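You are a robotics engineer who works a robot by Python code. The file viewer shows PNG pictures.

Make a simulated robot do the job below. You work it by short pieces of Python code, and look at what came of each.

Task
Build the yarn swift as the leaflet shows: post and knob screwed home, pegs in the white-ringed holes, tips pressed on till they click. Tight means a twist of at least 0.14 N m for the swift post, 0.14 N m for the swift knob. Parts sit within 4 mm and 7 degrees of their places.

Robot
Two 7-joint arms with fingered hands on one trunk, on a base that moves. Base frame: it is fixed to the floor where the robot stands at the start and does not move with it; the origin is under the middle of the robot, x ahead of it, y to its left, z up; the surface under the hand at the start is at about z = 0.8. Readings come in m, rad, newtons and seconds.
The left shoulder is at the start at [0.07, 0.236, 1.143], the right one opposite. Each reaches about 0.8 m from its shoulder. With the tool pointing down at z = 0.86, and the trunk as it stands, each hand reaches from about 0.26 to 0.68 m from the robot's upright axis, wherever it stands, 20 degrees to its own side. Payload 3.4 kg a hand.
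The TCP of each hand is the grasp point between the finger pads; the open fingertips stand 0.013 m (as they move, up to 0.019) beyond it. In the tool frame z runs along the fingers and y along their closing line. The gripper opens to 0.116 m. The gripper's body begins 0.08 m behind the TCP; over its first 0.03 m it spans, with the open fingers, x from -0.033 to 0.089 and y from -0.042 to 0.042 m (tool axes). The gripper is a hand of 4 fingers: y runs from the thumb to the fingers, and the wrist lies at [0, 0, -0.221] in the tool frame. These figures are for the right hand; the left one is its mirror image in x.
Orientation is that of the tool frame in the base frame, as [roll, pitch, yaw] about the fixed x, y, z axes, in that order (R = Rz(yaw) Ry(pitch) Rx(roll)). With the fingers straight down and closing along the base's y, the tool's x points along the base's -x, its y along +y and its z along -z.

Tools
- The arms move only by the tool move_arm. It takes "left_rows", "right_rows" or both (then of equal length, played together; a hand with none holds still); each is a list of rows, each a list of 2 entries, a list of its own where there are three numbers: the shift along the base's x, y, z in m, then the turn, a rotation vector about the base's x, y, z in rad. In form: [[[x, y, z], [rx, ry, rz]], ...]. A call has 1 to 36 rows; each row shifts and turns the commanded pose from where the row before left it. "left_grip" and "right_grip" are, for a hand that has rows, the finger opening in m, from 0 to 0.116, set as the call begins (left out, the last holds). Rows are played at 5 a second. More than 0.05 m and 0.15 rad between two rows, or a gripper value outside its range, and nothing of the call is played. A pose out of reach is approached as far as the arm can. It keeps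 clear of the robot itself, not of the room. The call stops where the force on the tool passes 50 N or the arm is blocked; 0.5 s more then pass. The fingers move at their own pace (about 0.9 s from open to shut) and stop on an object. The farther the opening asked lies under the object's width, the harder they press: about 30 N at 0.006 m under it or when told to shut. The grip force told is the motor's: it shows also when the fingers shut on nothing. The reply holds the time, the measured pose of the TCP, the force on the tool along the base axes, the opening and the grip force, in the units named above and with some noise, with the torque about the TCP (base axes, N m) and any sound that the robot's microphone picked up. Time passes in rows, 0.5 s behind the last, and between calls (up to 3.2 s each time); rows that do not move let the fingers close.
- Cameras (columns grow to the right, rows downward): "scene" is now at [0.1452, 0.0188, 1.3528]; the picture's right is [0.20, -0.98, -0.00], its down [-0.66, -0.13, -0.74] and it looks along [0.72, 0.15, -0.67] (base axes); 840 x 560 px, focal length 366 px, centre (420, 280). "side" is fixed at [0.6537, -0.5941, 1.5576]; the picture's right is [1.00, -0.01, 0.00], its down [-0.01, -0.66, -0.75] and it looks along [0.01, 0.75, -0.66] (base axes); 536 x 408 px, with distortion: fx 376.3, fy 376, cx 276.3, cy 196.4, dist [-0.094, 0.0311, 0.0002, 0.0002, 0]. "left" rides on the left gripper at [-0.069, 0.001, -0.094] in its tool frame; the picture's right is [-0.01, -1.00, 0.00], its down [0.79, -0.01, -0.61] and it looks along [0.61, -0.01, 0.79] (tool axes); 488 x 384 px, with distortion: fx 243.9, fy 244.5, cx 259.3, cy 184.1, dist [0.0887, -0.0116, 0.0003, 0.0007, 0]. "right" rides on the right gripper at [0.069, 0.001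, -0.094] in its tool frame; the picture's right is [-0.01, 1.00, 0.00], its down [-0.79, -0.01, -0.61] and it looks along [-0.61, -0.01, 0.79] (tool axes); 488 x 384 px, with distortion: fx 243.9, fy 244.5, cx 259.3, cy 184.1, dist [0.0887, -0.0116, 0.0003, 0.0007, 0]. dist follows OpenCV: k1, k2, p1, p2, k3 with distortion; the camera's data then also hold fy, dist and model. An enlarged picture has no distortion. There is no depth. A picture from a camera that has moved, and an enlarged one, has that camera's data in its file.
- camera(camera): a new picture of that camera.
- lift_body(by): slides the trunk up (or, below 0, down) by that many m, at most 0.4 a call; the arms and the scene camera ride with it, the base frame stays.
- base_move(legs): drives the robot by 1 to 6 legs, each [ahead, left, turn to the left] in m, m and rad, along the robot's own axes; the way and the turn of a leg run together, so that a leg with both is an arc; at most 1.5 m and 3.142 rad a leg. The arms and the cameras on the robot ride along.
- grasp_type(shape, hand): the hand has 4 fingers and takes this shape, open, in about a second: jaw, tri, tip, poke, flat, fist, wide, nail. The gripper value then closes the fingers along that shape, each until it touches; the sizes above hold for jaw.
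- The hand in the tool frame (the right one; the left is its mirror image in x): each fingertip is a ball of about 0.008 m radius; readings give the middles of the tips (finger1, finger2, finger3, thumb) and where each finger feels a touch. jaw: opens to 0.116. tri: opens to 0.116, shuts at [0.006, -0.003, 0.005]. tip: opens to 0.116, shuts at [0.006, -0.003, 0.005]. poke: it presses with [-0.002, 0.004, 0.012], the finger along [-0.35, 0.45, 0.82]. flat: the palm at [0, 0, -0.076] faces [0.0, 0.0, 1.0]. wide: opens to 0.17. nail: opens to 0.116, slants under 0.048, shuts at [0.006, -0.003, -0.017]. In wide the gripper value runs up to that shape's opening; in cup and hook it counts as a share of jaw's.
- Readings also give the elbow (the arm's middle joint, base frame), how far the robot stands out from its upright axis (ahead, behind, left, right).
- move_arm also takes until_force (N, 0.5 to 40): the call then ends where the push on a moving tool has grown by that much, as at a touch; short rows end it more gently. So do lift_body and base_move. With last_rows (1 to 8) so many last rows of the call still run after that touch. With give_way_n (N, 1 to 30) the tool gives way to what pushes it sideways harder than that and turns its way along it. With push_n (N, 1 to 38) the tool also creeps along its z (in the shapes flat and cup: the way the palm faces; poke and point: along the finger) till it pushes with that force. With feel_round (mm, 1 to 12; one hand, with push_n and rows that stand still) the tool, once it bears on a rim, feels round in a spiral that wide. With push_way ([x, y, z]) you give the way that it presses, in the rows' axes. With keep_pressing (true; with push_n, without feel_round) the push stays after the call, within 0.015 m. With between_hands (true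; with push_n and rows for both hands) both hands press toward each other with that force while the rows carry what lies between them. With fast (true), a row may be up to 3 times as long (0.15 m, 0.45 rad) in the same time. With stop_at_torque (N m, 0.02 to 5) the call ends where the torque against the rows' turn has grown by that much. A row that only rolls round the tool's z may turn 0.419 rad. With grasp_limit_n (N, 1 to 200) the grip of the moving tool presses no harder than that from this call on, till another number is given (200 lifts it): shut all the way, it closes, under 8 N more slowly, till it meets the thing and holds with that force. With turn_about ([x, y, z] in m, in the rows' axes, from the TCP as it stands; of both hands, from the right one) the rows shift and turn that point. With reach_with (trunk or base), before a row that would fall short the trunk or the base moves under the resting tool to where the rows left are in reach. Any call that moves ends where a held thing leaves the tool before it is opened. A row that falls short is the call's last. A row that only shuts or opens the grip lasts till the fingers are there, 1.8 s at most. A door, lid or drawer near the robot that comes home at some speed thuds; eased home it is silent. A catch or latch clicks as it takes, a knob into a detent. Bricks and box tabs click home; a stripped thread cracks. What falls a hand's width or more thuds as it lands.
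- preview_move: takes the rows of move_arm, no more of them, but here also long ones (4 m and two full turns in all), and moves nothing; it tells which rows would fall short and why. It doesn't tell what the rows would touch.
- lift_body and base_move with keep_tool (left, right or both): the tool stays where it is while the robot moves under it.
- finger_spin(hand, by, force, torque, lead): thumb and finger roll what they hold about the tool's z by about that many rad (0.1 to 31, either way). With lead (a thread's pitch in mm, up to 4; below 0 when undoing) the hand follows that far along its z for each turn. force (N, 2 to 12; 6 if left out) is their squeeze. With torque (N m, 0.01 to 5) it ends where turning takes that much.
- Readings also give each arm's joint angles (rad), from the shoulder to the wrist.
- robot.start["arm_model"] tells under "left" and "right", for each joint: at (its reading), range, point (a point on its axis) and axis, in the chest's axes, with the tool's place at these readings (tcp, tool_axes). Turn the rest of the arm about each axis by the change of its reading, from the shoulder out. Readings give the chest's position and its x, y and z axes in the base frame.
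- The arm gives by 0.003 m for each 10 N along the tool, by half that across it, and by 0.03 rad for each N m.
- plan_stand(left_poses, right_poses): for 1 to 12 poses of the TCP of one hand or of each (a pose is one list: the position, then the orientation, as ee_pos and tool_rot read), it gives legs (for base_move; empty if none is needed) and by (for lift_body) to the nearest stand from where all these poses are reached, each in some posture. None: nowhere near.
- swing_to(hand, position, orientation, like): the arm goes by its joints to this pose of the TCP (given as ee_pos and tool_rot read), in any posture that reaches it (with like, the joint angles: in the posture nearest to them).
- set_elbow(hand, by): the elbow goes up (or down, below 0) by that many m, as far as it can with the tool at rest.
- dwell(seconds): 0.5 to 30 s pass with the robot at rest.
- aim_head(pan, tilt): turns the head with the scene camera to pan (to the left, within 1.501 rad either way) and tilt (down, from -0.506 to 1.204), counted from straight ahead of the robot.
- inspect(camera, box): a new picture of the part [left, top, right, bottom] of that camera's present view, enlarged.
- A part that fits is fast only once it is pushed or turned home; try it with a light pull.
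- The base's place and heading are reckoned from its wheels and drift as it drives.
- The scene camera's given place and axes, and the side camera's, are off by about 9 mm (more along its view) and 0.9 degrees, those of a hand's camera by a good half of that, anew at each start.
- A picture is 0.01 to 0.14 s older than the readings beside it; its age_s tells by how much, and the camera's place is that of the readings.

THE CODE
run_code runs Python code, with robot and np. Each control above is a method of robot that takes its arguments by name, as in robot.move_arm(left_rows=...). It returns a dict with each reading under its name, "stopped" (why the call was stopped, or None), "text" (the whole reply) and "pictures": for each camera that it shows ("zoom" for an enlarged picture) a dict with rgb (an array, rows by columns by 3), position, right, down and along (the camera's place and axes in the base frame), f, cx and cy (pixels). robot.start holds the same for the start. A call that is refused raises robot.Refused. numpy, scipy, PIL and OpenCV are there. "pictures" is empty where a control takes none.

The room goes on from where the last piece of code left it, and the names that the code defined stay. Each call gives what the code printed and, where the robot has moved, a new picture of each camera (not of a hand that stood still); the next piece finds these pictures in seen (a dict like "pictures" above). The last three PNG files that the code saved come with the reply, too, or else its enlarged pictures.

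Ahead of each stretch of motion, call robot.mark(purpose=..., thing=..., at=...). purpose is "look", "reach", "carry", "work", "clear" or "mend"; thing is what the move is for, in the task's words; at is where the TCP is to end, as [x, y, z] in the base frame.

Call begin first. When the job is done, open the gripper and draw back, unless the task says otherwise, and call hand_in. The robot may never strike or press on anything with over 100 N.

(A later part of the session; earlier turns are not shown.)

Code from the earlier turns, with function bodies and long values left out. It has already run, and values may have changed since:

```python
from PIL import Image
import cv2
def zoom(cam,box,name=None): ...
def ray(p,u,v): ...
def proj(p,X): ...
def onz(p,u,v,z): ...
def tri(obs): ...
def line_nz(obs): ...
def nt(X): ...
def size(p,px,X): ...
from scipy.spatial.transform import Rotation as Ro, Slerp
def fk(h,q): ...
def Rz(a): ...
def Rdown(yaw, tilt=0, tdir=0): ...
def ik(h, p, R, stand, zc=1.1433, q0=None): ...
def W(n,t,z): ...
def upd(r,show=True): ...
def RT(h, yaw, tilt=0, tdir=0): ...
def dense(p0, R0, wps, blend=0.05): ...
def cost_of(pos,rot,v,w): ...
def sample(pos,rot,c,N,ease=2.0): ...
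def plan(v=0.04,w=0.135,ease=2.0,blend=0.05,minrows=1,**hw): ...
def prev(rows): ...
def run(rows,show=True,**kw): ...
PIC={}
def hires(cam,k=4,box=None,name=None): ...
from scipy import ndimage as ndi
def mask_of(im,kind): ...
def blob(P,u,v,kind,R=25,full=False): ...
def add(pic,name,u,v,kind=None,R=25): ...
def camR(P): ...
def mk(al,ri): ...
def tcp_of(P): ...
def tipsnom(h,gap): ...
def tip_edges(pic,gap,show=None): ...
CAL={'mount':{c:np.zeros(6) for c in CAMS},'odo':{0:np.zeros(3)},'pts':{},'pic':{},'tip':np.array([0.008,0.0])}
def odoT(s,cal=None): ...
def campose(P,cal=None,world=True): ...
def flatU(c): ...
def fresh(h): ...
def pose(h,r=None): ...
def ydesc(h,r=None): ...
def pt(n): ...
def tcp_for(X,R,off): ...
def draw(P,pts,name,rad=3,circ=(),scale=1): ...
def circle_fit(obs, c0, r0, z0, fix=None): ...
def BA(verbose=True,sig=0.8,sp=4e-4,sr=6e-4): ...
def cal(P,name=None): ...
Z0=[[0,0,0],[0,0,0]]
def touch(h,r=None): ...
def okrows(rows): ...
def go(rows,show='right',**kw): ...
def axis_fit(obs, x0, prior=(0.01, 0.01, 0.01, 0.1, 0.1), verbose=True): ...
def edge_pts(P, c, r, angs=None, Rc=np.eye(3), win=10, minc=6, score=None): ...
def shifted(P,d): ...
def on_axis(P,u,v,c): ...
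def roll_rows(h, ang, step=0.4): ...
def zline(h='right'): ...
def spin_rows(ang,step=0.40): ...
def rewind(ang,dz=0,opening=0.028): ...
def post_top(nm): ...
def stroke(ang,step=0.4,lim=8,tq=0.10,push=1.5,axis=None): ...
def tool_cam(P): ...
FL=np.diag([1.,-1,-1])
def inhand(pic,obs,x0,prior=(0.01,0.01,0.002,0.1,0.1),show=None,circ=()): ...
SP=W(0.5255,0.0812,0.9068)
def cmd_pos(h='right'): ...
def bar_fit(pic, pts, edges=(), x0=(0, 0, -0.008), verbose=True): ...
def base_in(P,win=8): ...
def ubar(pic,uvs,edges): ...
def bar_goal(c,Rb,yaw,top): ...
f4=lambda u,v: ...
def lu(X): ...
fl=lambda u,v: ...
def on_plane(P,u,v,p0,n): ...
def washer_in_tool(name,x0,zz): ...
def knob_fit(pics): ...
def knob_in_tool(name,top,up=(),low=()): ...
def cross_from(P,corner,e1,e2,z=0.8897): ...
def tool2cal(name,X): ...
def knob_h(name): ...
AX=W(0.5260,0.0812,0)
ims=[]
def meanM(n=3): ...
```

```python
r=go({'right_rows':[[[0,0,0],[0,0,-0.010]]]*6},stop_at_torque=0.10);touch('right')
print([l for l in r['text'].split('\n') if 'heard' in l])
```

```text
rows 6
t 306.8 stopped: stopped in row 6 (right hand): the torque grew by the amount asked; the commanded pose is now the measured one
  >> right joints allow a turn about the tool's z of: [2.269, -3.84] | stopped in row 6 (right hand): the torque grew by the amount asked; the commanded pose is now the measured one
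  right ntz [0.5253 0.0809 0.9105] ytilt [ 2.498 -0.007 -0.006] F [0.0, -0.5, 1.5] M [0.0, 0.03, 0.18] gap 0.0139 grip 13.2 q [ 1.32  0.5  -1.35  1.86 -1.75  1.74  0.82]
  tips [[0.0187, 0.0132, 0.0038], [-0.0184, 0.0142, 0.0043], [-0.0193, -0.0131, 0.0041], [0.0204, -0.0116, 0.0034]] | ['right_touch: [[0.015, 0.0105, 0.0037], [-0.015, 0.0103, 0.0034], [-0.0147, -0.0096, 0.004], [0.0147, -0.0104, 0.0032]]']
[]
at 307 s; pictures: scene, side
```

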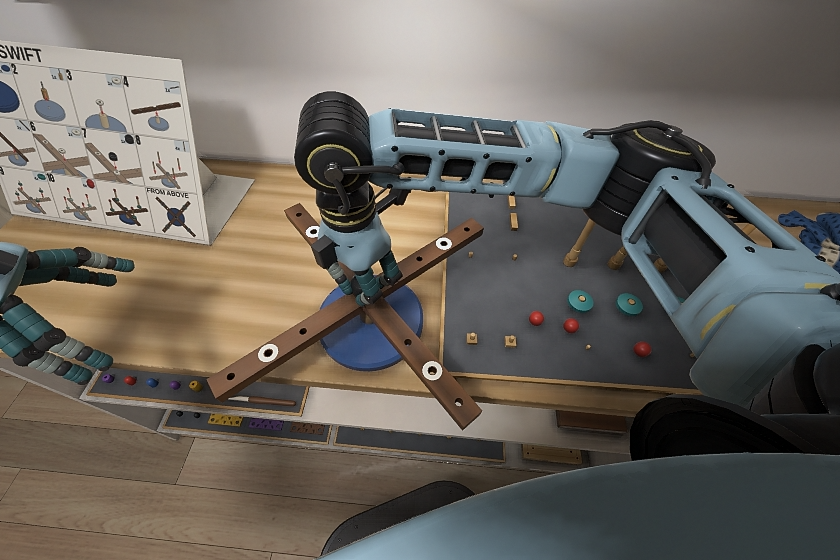

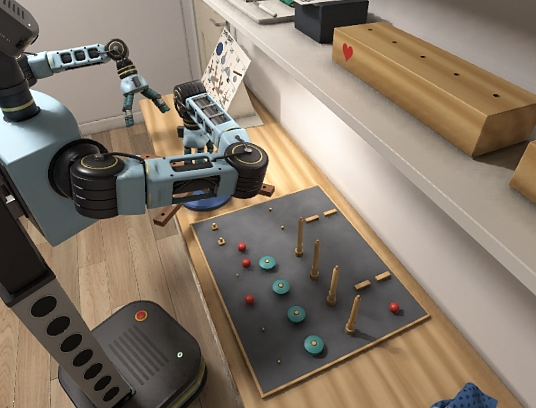

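```python
c=robot.camera(camera='right');print([k for k in c.keys()])
ms=[]
for k in range(3):
    r=robot.move_arm(right_rows=[Z0]);upd(r,False);ms.append(r['right_moment'][2])
print(ms,r['clock'])
```

```text
['stopped', 'text', 'taken', 'pictures']
[0.16, 0.14, 0.16] 307.7
at 308 s; pictures: scene, side
```

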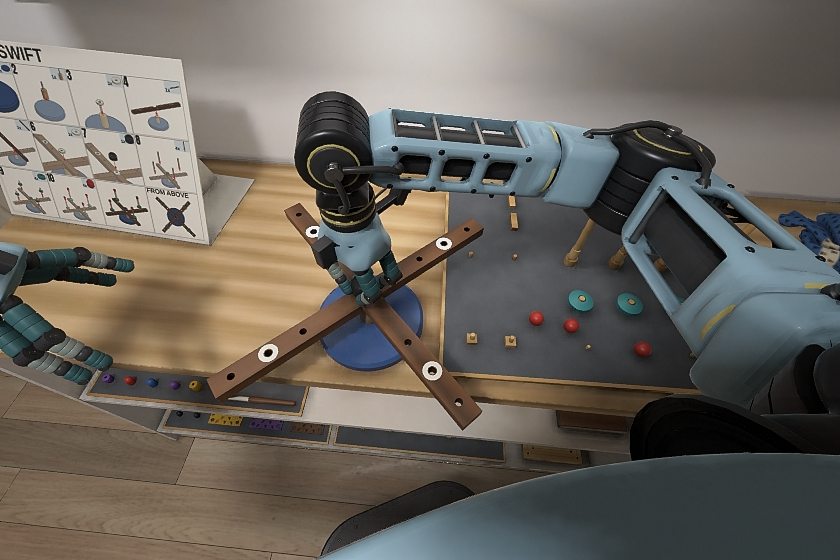

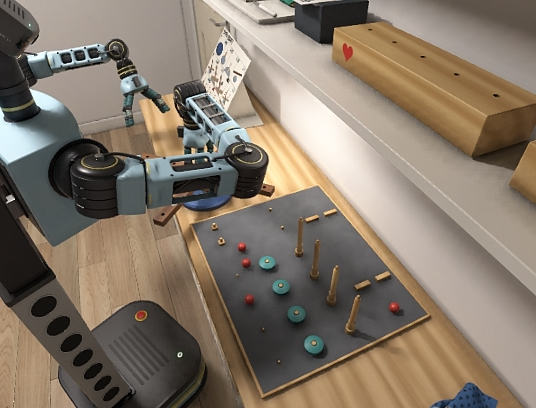

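```python
r=go({'right_rows':[[[0,0,0],[0,0,-0.008]]]*3});ms=[r['right_moment'][2]]
for k in range(2):
    r=robot.move_arm(right_rows=[Z0]);upd(r,False);ms.append(r['right_moment'][2])
print(ms,r['clock'],[l for l in r['text'].split('\n') if 'heard' in l])
```

```text
rows 3
t 308.6 stopped: None
  >> right joints allow a turn about the tool's z of: [2.269, -3.84]
  right ntz [0.5254 0.0809 0.9104] ytilt [ 2.478 -0.007 -0.008] F [-2.2, -0.5, 1.1] M [0.0, 0.03, 0.23] gap 0.0139 grip 13.4 q [ 1.32  0.5  -1.35  1.86 -1.74  1.74  0.83]
[0.23, 0.22, 0.24] 309.2 []
at 309 s; pictures: scene, side
```

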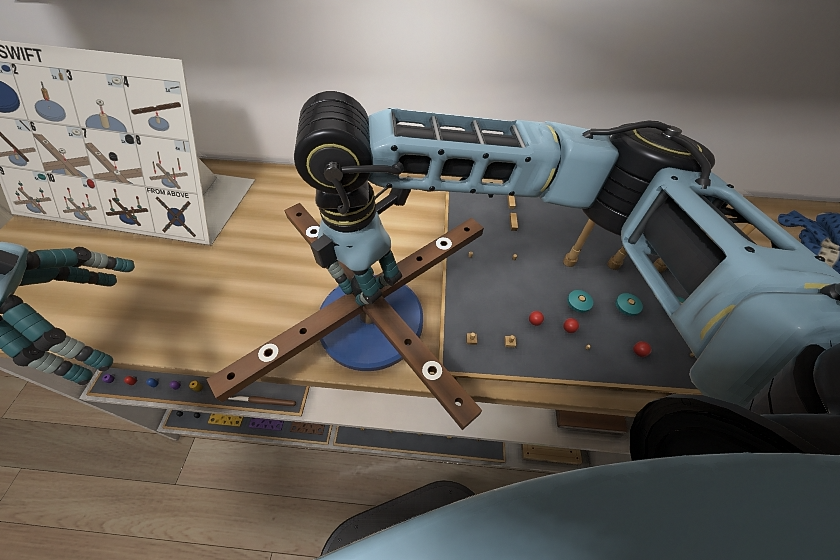

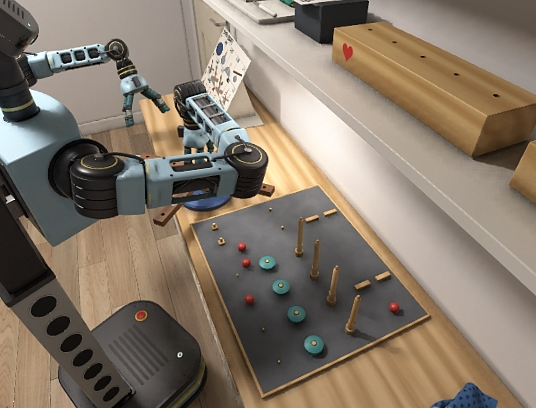

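```python
print(list(PIC.keys()))
print({k:np.round(nt(pt(k)),4).tolist() for k in CAL['pts']})
L=hires('left',2,None,'l60');Image.fromarray(L['rgb'][::-1,::-1]).save('a.png')
S=hires('side',6,[280,205,375,345],'s60');Image.fromarray(S['rgb']).save('b.png')
```

```text
['r0', 's0', 'h0', 'r1', 'l1', 'h1leaf', 'h1', 's1', 'l2', 'h2', 'l3', 'h2leaf', 'h3', 'r2', 'h3leaf', 'l4', 'r3', 'r3b', 'l5', 's2', 'r4', 'r5', 'l6', 'h4', 'l7', 'h5', 'r5w', 'l8', 'r6', 'l9', 'r7', 't1', 't2', 'r8', 'l10', 'h6', 'r9', 'l11', 'r10', 'l12', 'h7', 'r11', 'l13', 'h8', 'r12', 'l14', 'r13', 'l15', 'r14', 'r15', 'l16', 'l17', 'r16', 'l18', 'r17', 'l19', 'r18', 'l20', 'r19', 'h9', 'r20', 'r21', 'h10', 'r22', 'h11', 'l21', 'r23', 'r24', 'h12', 'r25', 'r26', 'r27', 'r28', 'r29', 'l29', 'r30', 'h30', 'h31', 'r32', 'r33', 'r34', 'r35', 'r36', 'r37', 'r38', 'r39', 'r40', 'h40', 's40', 'r41', 'r42', 'r43', 'r44', 'r45', 'r46', 'l46', 'h46', 'r47', 'l47', 'r48', 'l48', 'l49', 'r50', 'l50', 'r51', 'r52', 'l52', 'h52', 'r53', 'l53', 'l54', 'l55', 'l56', 'l57_0', 'l57_1', 'l57_2']
{'L1': [0.7147, -0.0903, 0.8259], 'L2': [0.7151, -0.1405, 0.8261], 'L3': [0.7155, -0.1904, 0.8259], 'L5': [0.7164, -0.3908, 0.826], 'L6': [0.7174, -0.4411, 0.8258], 'L7': [0.717, -0.4908, 0.826], 'U1': [0.6335, -0.0795, 0.8258], 'U2': [0.633, -0.1297, 0.826], 'U3': [0.6322, -0.1797, 0.8259], 'U4': [0.6312, -0.2798, 0.8259], 'U5': [0.6301, -0.3799, 0.8259], 'U6': [0.6296, -0.4301, 0.826], 'U7': [0.6288, -0.48, 0.8259], 'd1': [0.5784, -0.2631, 0.8276], 'd2': [0.5773, -0.3429, 0.8277], 'd3': [0.5765, -0.423, 0.8275], 'd4': [0.5755, -0.5032, 0.8274], 'peg1': [0.6679, -0.2632, 0.941], 'peg2': [0.6677, -0.3439, 0.9412], 'peg3': [0.6664, -0.4238, 0.9414], 'peg4': [0.6656, -0.5042, 0.9412], 'pinA': [0.4982, -0.262, 0.8153], 'pinB': [0.4964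, -0.4222, 0.8152], 'pinC': [0.4955, -0.5021, 0.8155], 'pinD': [0.6706, -0.0837, 0.8175], 'pinE': [0.6699, -0.164, 0.8172], 'pinW': [0.5007, -0.0815, 0.827], 'post': [0.4638, -0.4424, 0.892], 'stud': [0.7838, 0.195, 0.8338], 'studB': [0.5257, 0.081, 0.8328], 'studfoot': [0.7844, 0.1944, 0.8208], 'studfootB': [0.5256, 0.0811, 0.8217], 'tip1': [0.5409, -0.186, 0.8185], 'tip2': [0.531, -0.2397, 0.8186], 'tip3': [0.4974, -0.342, 0.818], 'tip4': [0.7848, -0.5059, 0.8184], 'wfar': [0.7822, -0.2062, 0.8131], 'wnear': [0.4994, -0.1417, 0.8207]}
at 309 s; pictures: a.png, b.png
```

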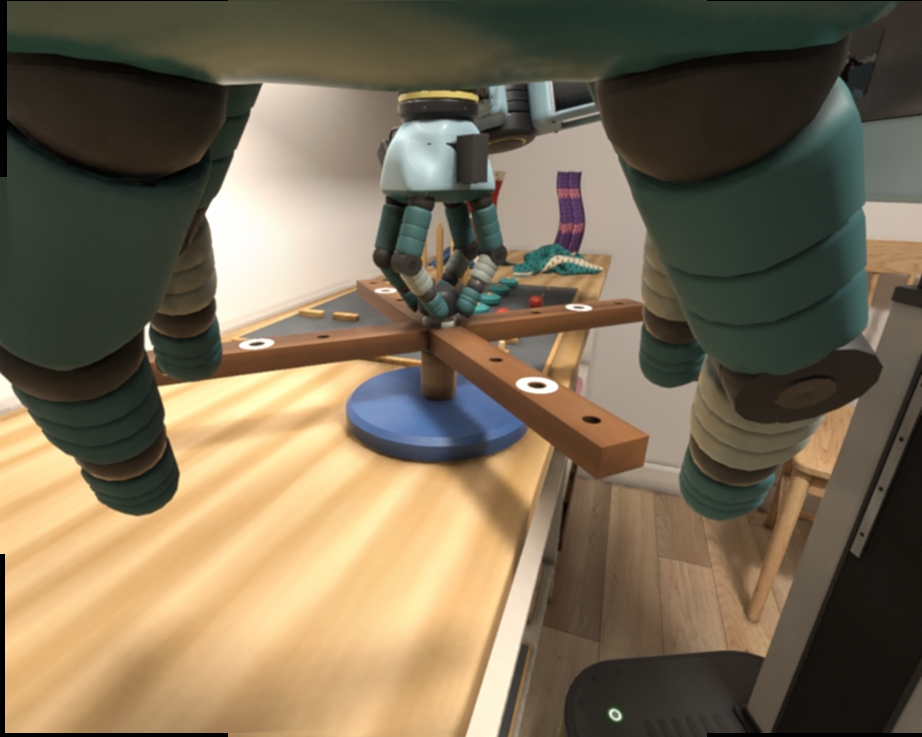

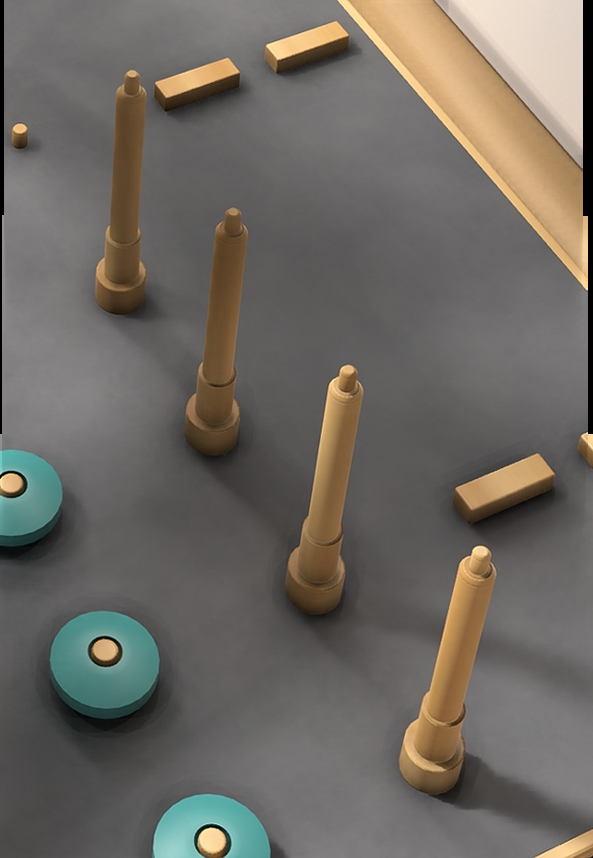

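```python
S=hires('scene',6,[0,100,215,245],'h60leaf');Image.fromarray(S['rgb']).save('a.png')
for k in ('h1leaf','h2leaf','h3leaf','t1','t2','h0','h1','h2','h3','l1','l2','l3'): print(k,PIC[k]['rgb'].shape,PIC[k]['cam'],np.round(PIC[k]['along'],2))
Image.fromarray(PIC['h3leaf']['rgb']).save('b.png')
Image.fromarray(PIC['h1']['rgb']).save('c.png')
```

```text
h1leaf (1021, 839, 3) scene [ 0.48  0.67 -0.57]
h2leaf (721, 839, 3) scene [ 0.48  0.67 -0.57]
h3leaf (781, 1289, 3) scene [ 0.52  0.26 -0.81]
t1 (378, 481, 3) right [ 0.6   0.11 -0.79]
t2 (378, 481, 3) right [ 0.6   0.11 -0.79]
h0 (899, 1260, 3) scene [ 0.48  0.67 -0.57]
h1 (899, 1260, 3) scene [ 0.48  0.67 -0.57]
h2 (899, 1260, 3) scene [ 0.48  0.67 -0.57]
h3 (660, 1471, 3) scene [ 0.52  0.26 -0.81]
l1 (1058, 1347, 3) left [ 0.33 -0.5  -0.8 ]
l2 (1021, 1022, 3) left [ 0.33 -0.5  -0.8 ]
l3 (554, 556, 3) left [ 0.34 -0.5  -0.79]
at 309 s; pictures: a.png, b.png, c.png
```

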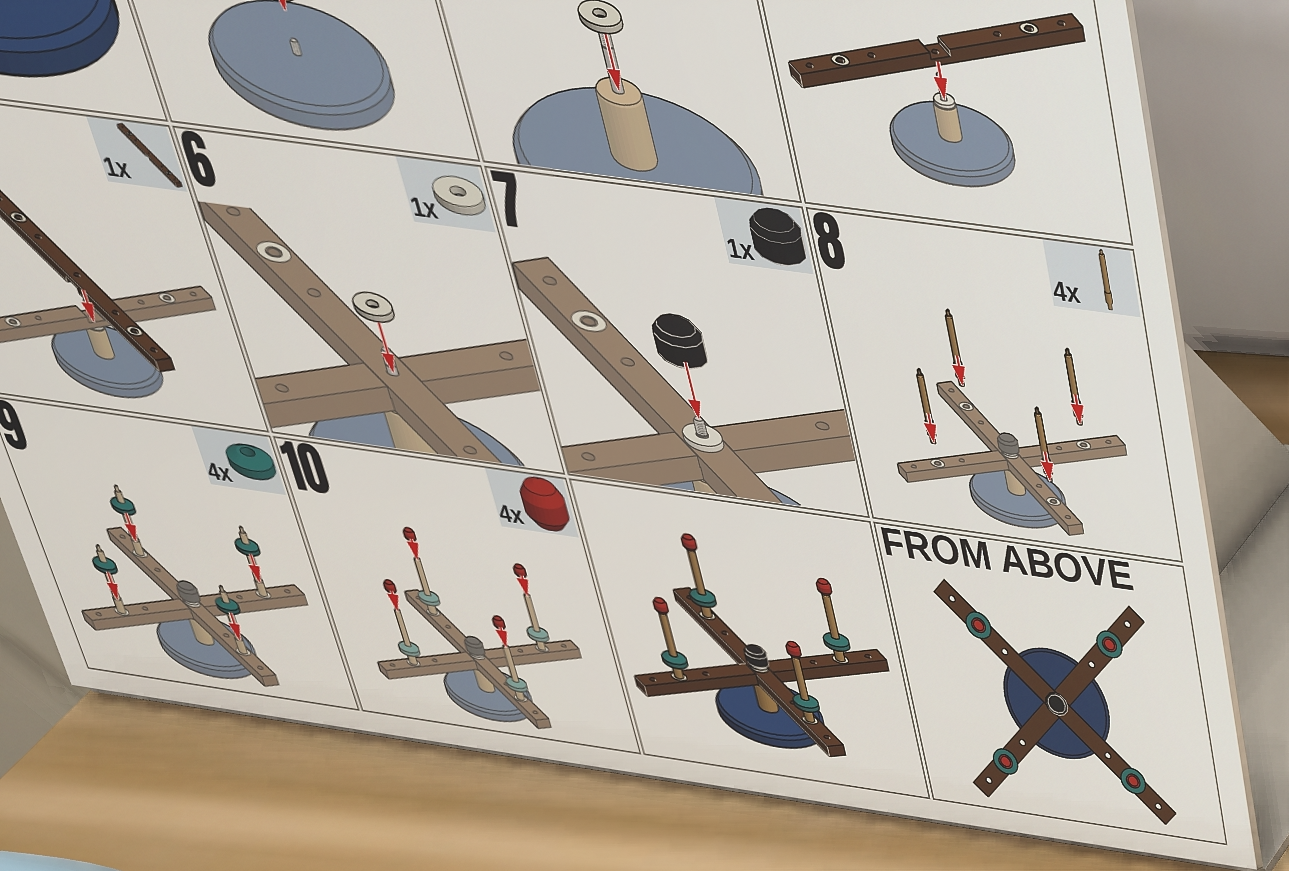

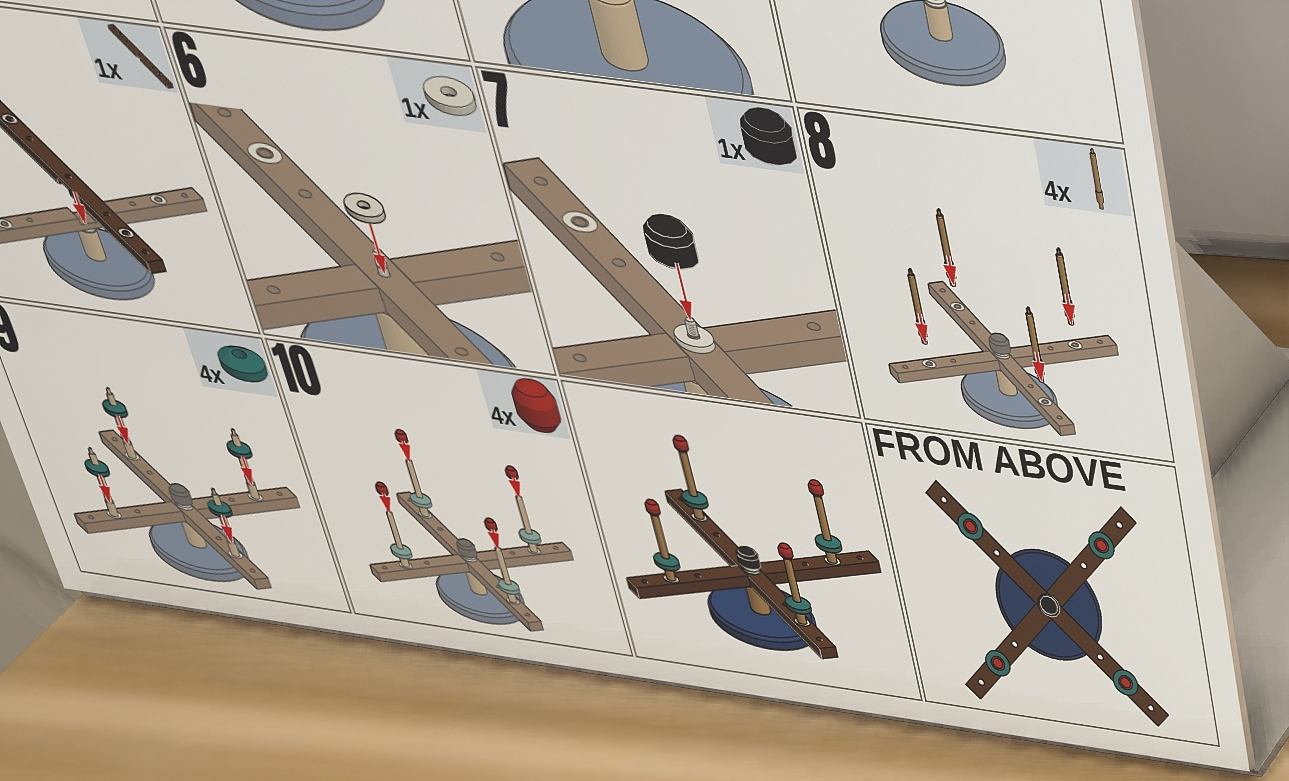

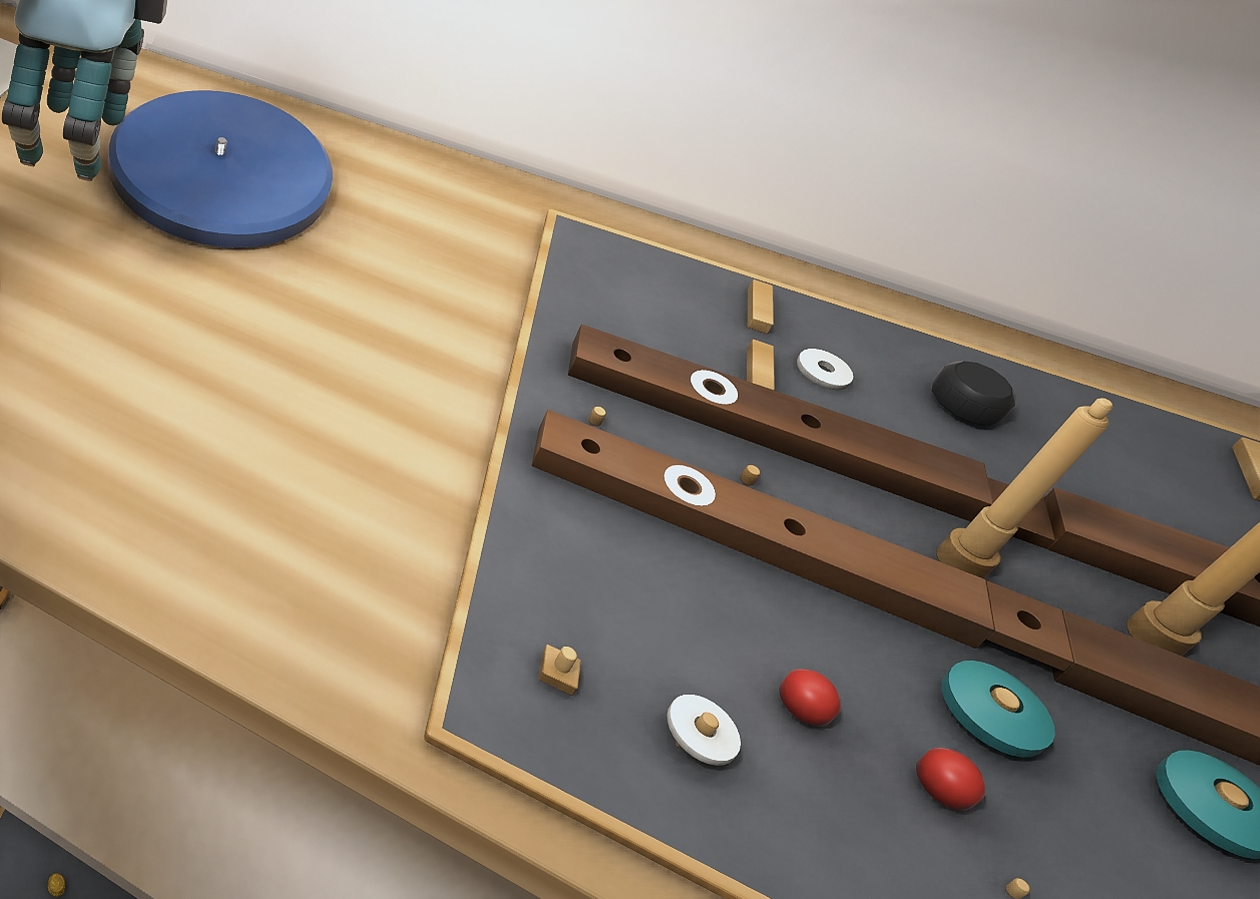

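```python
p,R=pose('right')
robot.mark(purpose='clear',thing='swift knob',at=[float(p[0]),float(p[1]),0.945])
r=run({'right_rows':[Z0,[[0,0,0.002],[0,0,0]]]},'right',right_grip=0.036)
RP=RT('right',np.pi/2)
def peg_tcp(name,z=0.880):
    X=pt(name).copy();X[2]=z;return tcp_for(X,RP,[0.019,0,0])
pg=peg_tcp('peg1');print(nt(pg))
robot.mark(purpose='reach',thing='peg 1',at=[float(v) for v in pg])
p,R=pose('right')
rows=plan(v=0.04,w=0.125,right=[(p+[0,0,0.04],R,0.022),(pg+W(-0.008,0.11,0.055),RP,0.05),(pg+W(0,0.03,0.008),RP,0.02),(pg,RP)])
go(rows);touch('right')
P=hires('right',4,[170,20,340,340],'r61');Image.fromarray(P['rgb']).save('a.png')
L=hires('left',6,[215,170,305,250],'l61');Image.fromarray(L['rgb'][::-1,::-1]).save('b.png')
S=hires('scene',3,[190,190,510,440],'h61');Image.fromarray(S['rgb']).save('c.png')
```

```text
t 310.7 stopped: None
  >> right joints allow a turn about the tool's z of: [2.269, -3.84]
  right ntz [0.5252 0.0803 0.9129] ytilt [ 2.469 -0.007 -0.009] F [-0.4, 0.0, -0.1] M [-0.03, 0.01, -0.03] gap 0.0368 grip 0.0 q [ 1.32  0.5  -1.34  1.86 -1.74  1.74  0.84]
[ 0.6679 -0.2442  0.88  ]
rows 14
t 314.7 stopped: None
  >> right joints allow a turn about the tool's z of: [2.094, -3.84]
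  right ntz [ 0.6681 -0.2463  0.8799] ytilt [1.572 0.002 0.003] F [-0.7, 0.3, -0.1] M [0.01, -0.01, -0.03] gap 0.0368 grip 0.2 q [ 1.15  1.47 -1.26  1.87 -1.64  1.48  0.82]
  tips [[0.0193, 0.0253, 0.0044], [-0.0193, 0.0268, 0.0029], [-0.0192, -0.0273, 0.0041], [0.0179, -0.0259, 0.0051]] | []
at 315 s; pictures: scene, right, side, a.png, b.png, c.png
```

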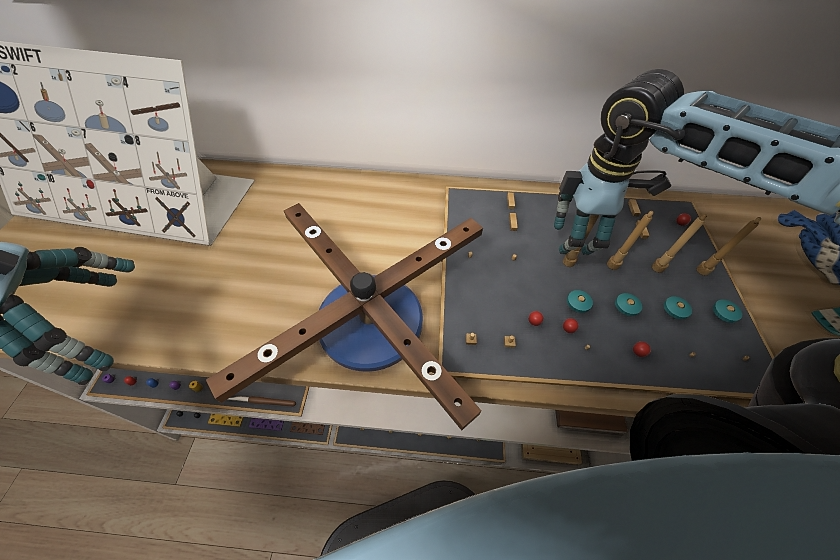

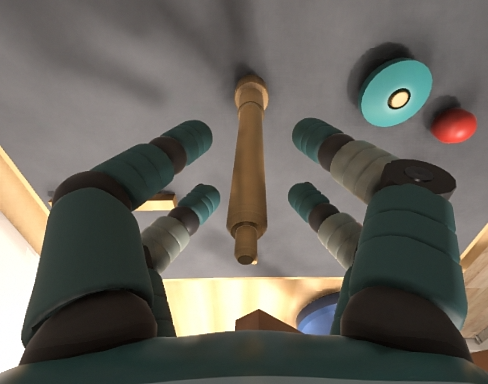

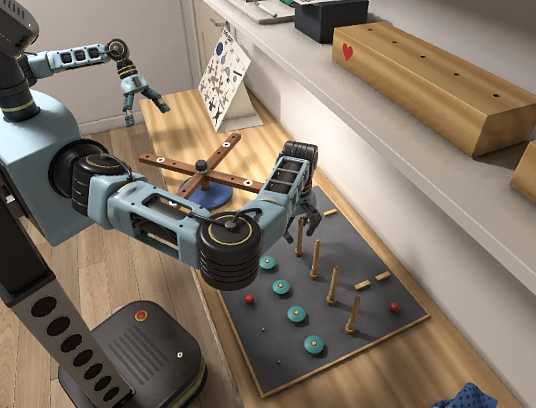

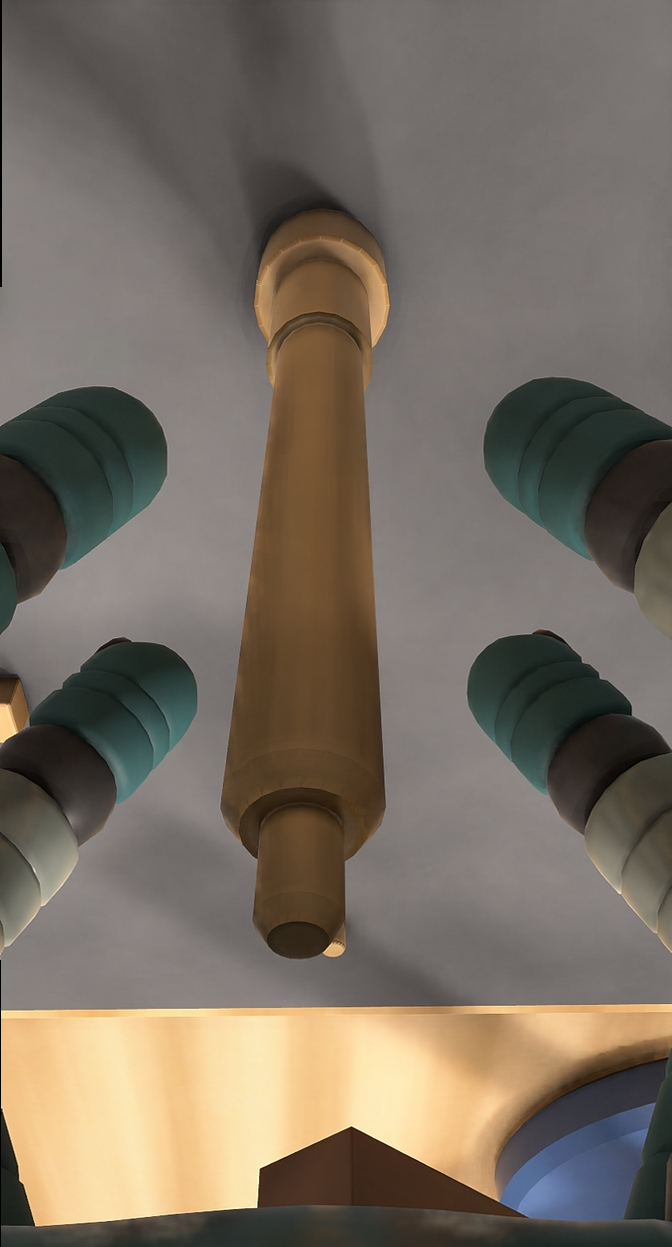

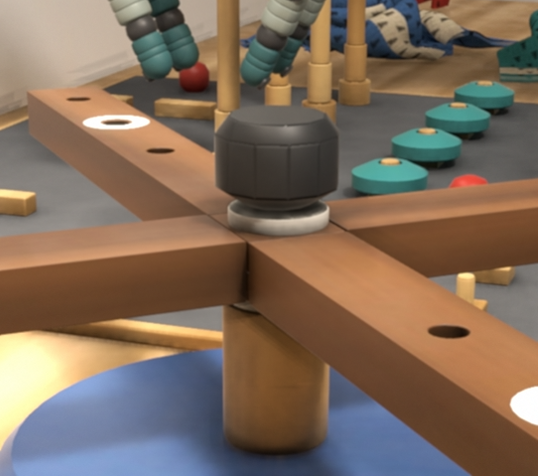

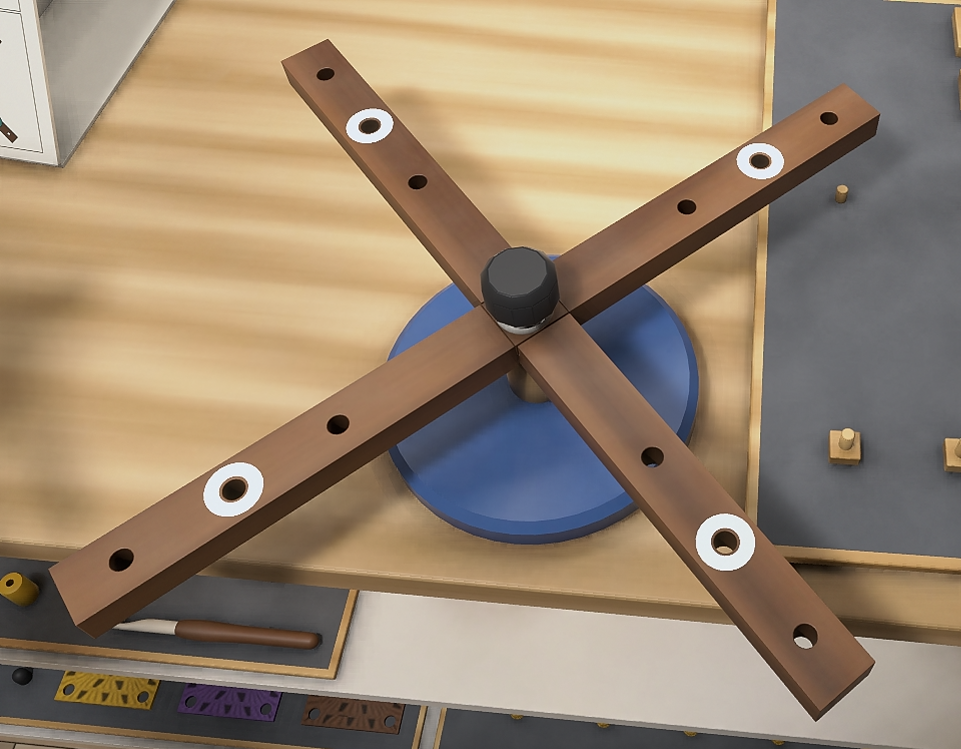

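```python
def side_edges(P,c,a,r,ss,win=10,minc=5):
    # silhouette points of a cylinder (point c, axis a) at heights ss
    im=cv2.GaussianBlur(P['rgb'].astype(np.float32),(0,0),1.0);o=np.array(P['position']);out=[]
    for s in ss:
        X=c+a*s;v=X-o;v-=a*(v@a);D=np.linalg.norm(v);v/=D;w=np.cross(a,v)
        for sg in (-1,1):
            q=lambda X:proj(P,X+r*(sg*w*np.sqrt(1-(r/D)**2)-v*r/D))
            uv=q(X);t=q(X+a*0.001)-uv;n=np.array([t[1],-t[0]])/np.linalg.norm(t)
            if not(win<uv[0]<im.shape[1]-win-1 and win<uv[1]<im.shape[0]-win-1): continue
            k=np.arange(-win,win+.01,0.25);val=np.stack([ndi.map_coordinates(im[...,j],[uv[1]+n[1]*k,uv[0]+n[0]*k],order=1) for j in range(3)],1)
            gr=np.linalg.norm(val[4:]-val[:-4],axis=1);j=np.argmax(gr)
            if gr[j]>minc and 0<j<len(gr)-1: out.append(tuple(uv+n*k[j+2]))
    return out
T=tool_cam(PIC['r61']);p,R=tcp_of(PIC['r61']);print(nt(p))
zt=0.9420-p[2]
top=onz(T,298,939,zt);print('top',FL@top)
base=np.array([top[0],top[1]-0.0005,0.8088-p[2]])
uvb=edge_pts(T,base,0.0102,angs=np.linspace(-1.1,1.1,12),win=14);print(np.round(uvb))
ss=np.linspace(-0.085,-0.018,16)
uv=side_edges(T,top,np.array([0,0,1.]),0.006,ss,win=14)
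for r in (0.0058,0.006,0.0062):
    x=axis_fit([(T,'l',0,r,uv),(T,'p',0,0,[(298,939)])],top,prior=(0.01,0.01,0.005,0.1,0.1),verbose=False)
    a=np.r_[x[3:],1];print(r,'top',FL@x[:3],'tilt',x[3:],'at pinch',FL@(x[:3]+a*(-0.004-x[2])))
draw(T,[],'a.png',circ=[(top,0.0021),(top-[0,0,0.010],0.0045),(top-[0,0,0.013],0.006),(top-[0,0,0.100],0.0075),(top-[0,0,0.121],0.0102),(top-[0,0,0.133],0.0102)])
S=cal('h61')
RG={}
for nm,uv in dict(FL=(370,125),FR=(760,160),NL=(233,489),NR=(725,541)).items():
    b=blob(S,*uv,'white',40);RG[nm]=onz(S,*b,0.8897);print(nm,b,nt(RG[nm]),np.linalg.norm((RG[nm]-SP)[:2]))
print(nt(np.mean(list(RG.values()),0)))
```

```text
[ 0.6665 -0.246   0.8821]
top [ 0.0171 -0.0011 -0.0599]
[[371. 257.]
 [363. 250.]
 [368. 229.]
 [358. 219.]
 [331. 209.]
 [317. 209.]
 [302. 211.]
 [289. 218.]
 [294. 244.]
 [270. 239.]
 [264. 251.]]
0.0058 top [ 0.0191 -0.001  -0.0614] tilt [-0.0016 -0.0003] at pinch [ 0.0192 -0.001   0.004 ]
0.006 top [ 0.0174 -0.0011 -0.0602] tilt [-0.0009 -0.0003] at pinch [ 0.0174 -0.0012  0.004 ]
0.0062 top [ 0.0156 -0.0012 -0.0589] tilt [-0.0003 -0.0003] at pinch [ 0.0157 -0.0013  0.004 ]
FL [369.2013 125.3033] [0.638  0.1831 0.8897] 0.15181490019468613
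FR [759.7958 160.4297] [ 0.6276 -0.0292  0.8897] 0.15038113997723085
NL [233.0854 489.1651] [0.4252 0.1935 0.8897] 0.15058265553062147
NR [725.009 541.902] [ 0.4151 -0.0194  0.8897] 0.14938672588739305
[0.5265 0.082  0.8897]
at 315 s; pictures: a.png
```

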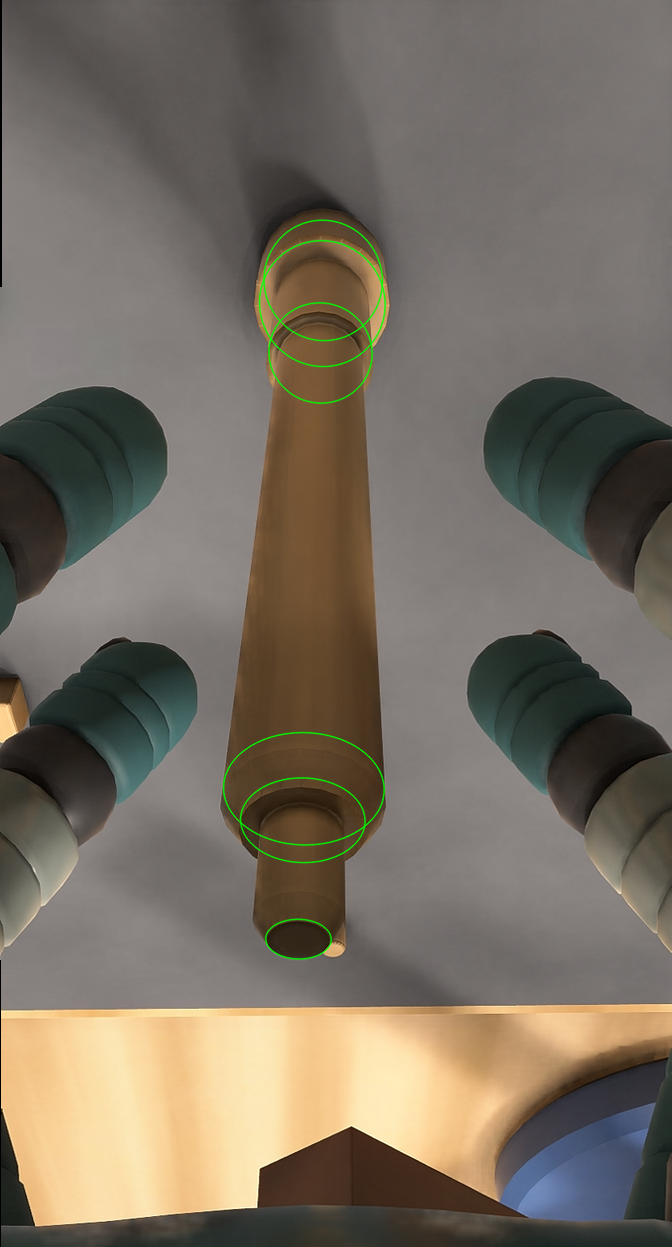

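```python
def peg_in_tool(name,c0=(0.019,0,0.004),tilt=(0,0),ss=None,show=None,win=16):
    T=tool_cam(PIC[name]);c=FL@np.array(c0,float);x=np.r_[c,tilt]
    if ss is None: ss=np.r_[np.linspace(0.012,0.049,14),np.linspace(-0.030,-0.016,6)]
    for k in range(3):
        a=np.r_[x[3:],1];a/=np.linalg.norm(a)
        uv=side_edges(T,x[:3],a,0.006,ss,win=(win,8,4)[k])
        x=axis_fit([(T,'l',0,0.006,uv)],x,prior=(0.01,0.01,0.0001,0.1,0.1),verbose=False)
    a=np.r_[x[3:],1];a/=np.linalg.norm(a);c=x[:3]
    o=np.array(T['position']);res=[abs(np.cross(ray(T,*q),a)@(c-o))/np.linalg.norm(np.cross(ray(T,*q),a))-0.006 for q in uv]
    print(' peg in tool',FL@c,'up',FL@a,'n',len(uv),'res mm',np.round(np.abs(res).max()*1000,2))
    if show:
        Rc=Ro.align_vectors([a],[[0,0,1]])[0].as_matrix()
        draw(T,[onz(T,*q,0) for q in uv],show,circ=[(c+a*0.0642,0.0021,Rc),(c+a*0.0525,0.006,Rc),(c-a*0.0345,0.0075,Rc)])
    return FL@c,FL@a
c,a=peg_in_tool('r61',(0.0174,-0.0012,0.004))
p,R=pose('right');d=R@np.array([c[0]-0.019,c[1],0])
r=run({'right_rows':[[list(d),[0,0,0]]]+[Z0]*5},'right',right_grip=0.0,grasp_limit_n=8);touch('right')
P=hires('right',4,[170,20,340,340],'r62');c,a=peg_in_tool('r62',show='a.png')
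```

```text
peg in tool [ 0.0182 -0.0012  0.004 ] up [-0.0224  0.0007 -0.9997] n 38 res mm 0.28
t 316.4 stopped: None
  >> right joints allow a turn about the tool's z of: [2.094, -3.665]
  right ntz [ 0.6694 -0.2439  0.8812] ytilt [1.572 0.002 0.003] F [0.0, 0.0, -0.4] M [0.0, 0.04, 0.02] gap 0.0071 grip 0.3 q [ 1.16  1.46 -1.26  1.87 -1.64  1.48  0.82]
  tips [[0.0198, 0.0155, 0.0056], [-0.0186, 0.0066, 0.0048], [-0.0194, -0.0081, 0.0041], [0.0192, -0.0113, 0.0055]] | ['right_mean force: [-0.11, -0.22, 0.22]']
 peg in tool [0.0251 0.0007 0.004 ] up [ 0.0414  0.0186 -0.999 ] n 25 res mm 0.41
at 316 s; pictures: scene, right, side, a.png
```

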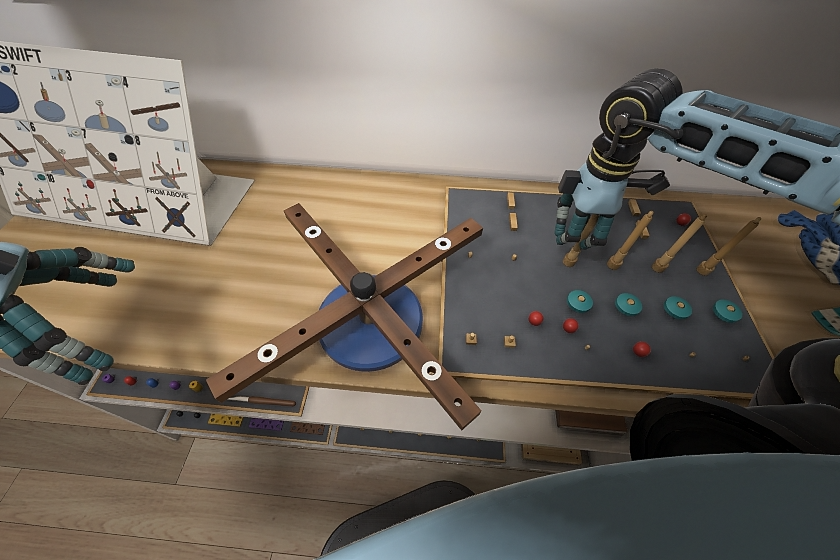

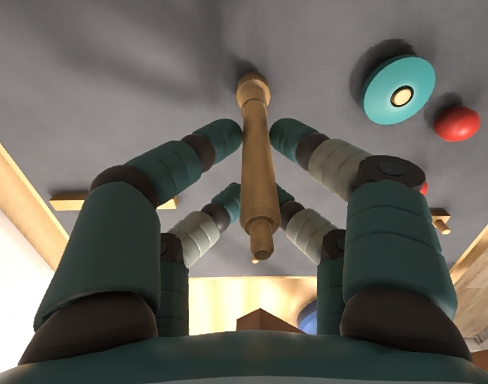

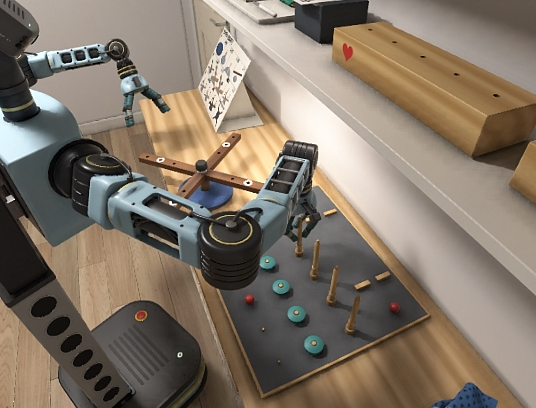

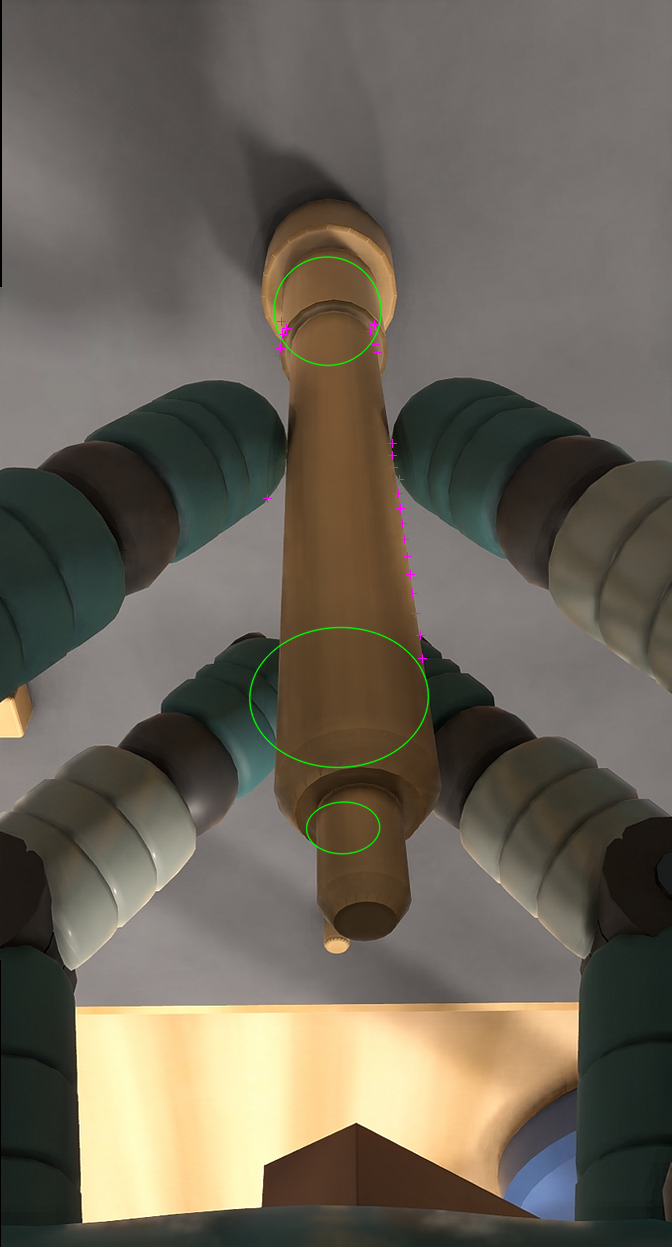

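```python
def woodness(im):
    im=im.astype(np.float32);return (im[...,0]-im[...,2])/(im.sum(-1)/3+12)*100
def peg_sil(T,v0,v1,u0,thr=None,step=12):
    w=cv2.GaussianBlur(woodness(T['rgb']),(0,0),1.0);out=[]
    for v in range(int(v0),int(v1),step):
        row=w[v];u=int(u0(v));ref=np.median(row[u-20:u+20]);ok=[]
        for sg in (-1,1):
            k=u
            while 2<k<len(row)-3 and row[k]>ref*0.62: k+=sg
            seg=np.arange(k-4,k+5);g=np.abs(row[seg+1]-row[seg-1]);j=np.argmax(g)
            if g[j]>6:
                gg=np.clip(g-g.max()*0.4,0,None);ok.append((float((seg*gg).sum()/gg.sum()),v))
        if len(ok)==2: out+=ok
    return out
def peg_in_tool(name,top=None,show=None,v0=400,v1=760,c0=(0.019,0,0.004),stop=None):
    T=tool_cam(PIC[name]);x=np.r_[FL@np.array(c0,float),0,0]
    for k in range(2):
        a=np.r_[x[3:],1];a/=np.linalg.norm(a);Q=proj(T,x[:3]+np.outer([-0.04,0.06],a))
        uv=peg_sil(T,v0,v1,lambda v:np.interp(v,Q[:,1],Q[:,0]))
        obs=[(T,'l',0,0.006,uv)]
        if top is not None and stop is not None: obs+=[(T,'p',stop,0,[top]*6)]
        x=axis_fit(obs,x,prior=(0.01,0.01,0.0001 if stop is None else 0.001,0.1,0.1),verbose=False)
    a=np.r_[x[3:],1];a/=np.linalg.norm(a);c=x[:3]
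    o=np.array(T['position']);res=np.array([abs(np.cross(ray(T,*q),a)@(c-o))/np.linalg.norm(np.cross(ray(T,*q),a))-0.006 for q in uv])
    st=0.0642
    if top is not None:
        d=ray(T,*top);st=np.linalg.lstsq(np.c_[a,-d],o-c,rcond=None)[0][0]
    print(' peg in tool',FL@c,'up',FL@a,'top s',round(st,4),'n',len(uv),'res mm',np.round(np.percentile(np.abs(res),[50,90,100])*1000,2))
    if show:
        Rc=Ro.align_vectors([a],[[0,0,1]])[0].as_matrix()
        draw(T,[onz(T,*q,0) for q in uv],show,circ=[(c+a*st,0.0021,Rc),(c+a*(st-0.0117),0.006,Rc),(c+a*(st-0.0987),0.0075,Rc)])
    return FL@c,FL@a,st
c,a,st=peg_in_tool('r61',(298,939),show='b.png')
c,a,st=peg_in_tool('r62',(364,921))
r=run({'right_rows':[Z0]*4},'right');touch('right')
P=hires('right',4,[170,20,340,340],'r63');c,a,st=peg_in_tool('r63',show='a.png')
```

```text
peg in tool [ 0.0174 -0.0012  0.004 ] up [-0.002   0.0005 -1.    ] top s 0.0641 n 60 res mm [0.   0.01 0.02]
 peg in tool [0.0191 0.0016 0.004 ] up [ 0.0046  0.0235 -0.9997] top s 0.0644 n 60 res mm [0.02 0.06 0.3 ]
t 317.9 stopped: None
  >> right joints allow a turn about the tool's z of: [2.094, -3.665]
  right ntz [ 0.6694 -0.2439  0.8812] ytilt [1.572 0.002 0.003] F [-0.1, -0.1, -0.2] M [0.0, 0.0, 0.0] gap 0.0044 grip 3.7 q [ 1.15  1.46 -1.26  1.87 -1.64  1.48  0.82]
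  tips [[0.0185, 0.0139, 0.0041], [-0.0189, 0.0053, 0.0049], [-0.0183, -0.0072, 0.0037], [0.0192, -0.0106, 0.005]] | ['right_mean force: [0.15, 0.11, -0.06]', 'right_touch: [[0.0188, 0.0069, 0.0038], -, -, [0.0201, -0.0052, 0.0037]]']
 peg in tool [0.0189 0.0015 0.004 ] up [ 0.0241  0.0196 -0.9995] top s 0.0642 n 60 res mm [0.03 0.17 0.48]
at 318 s; pictures: scene, side, b.png, a.png
```

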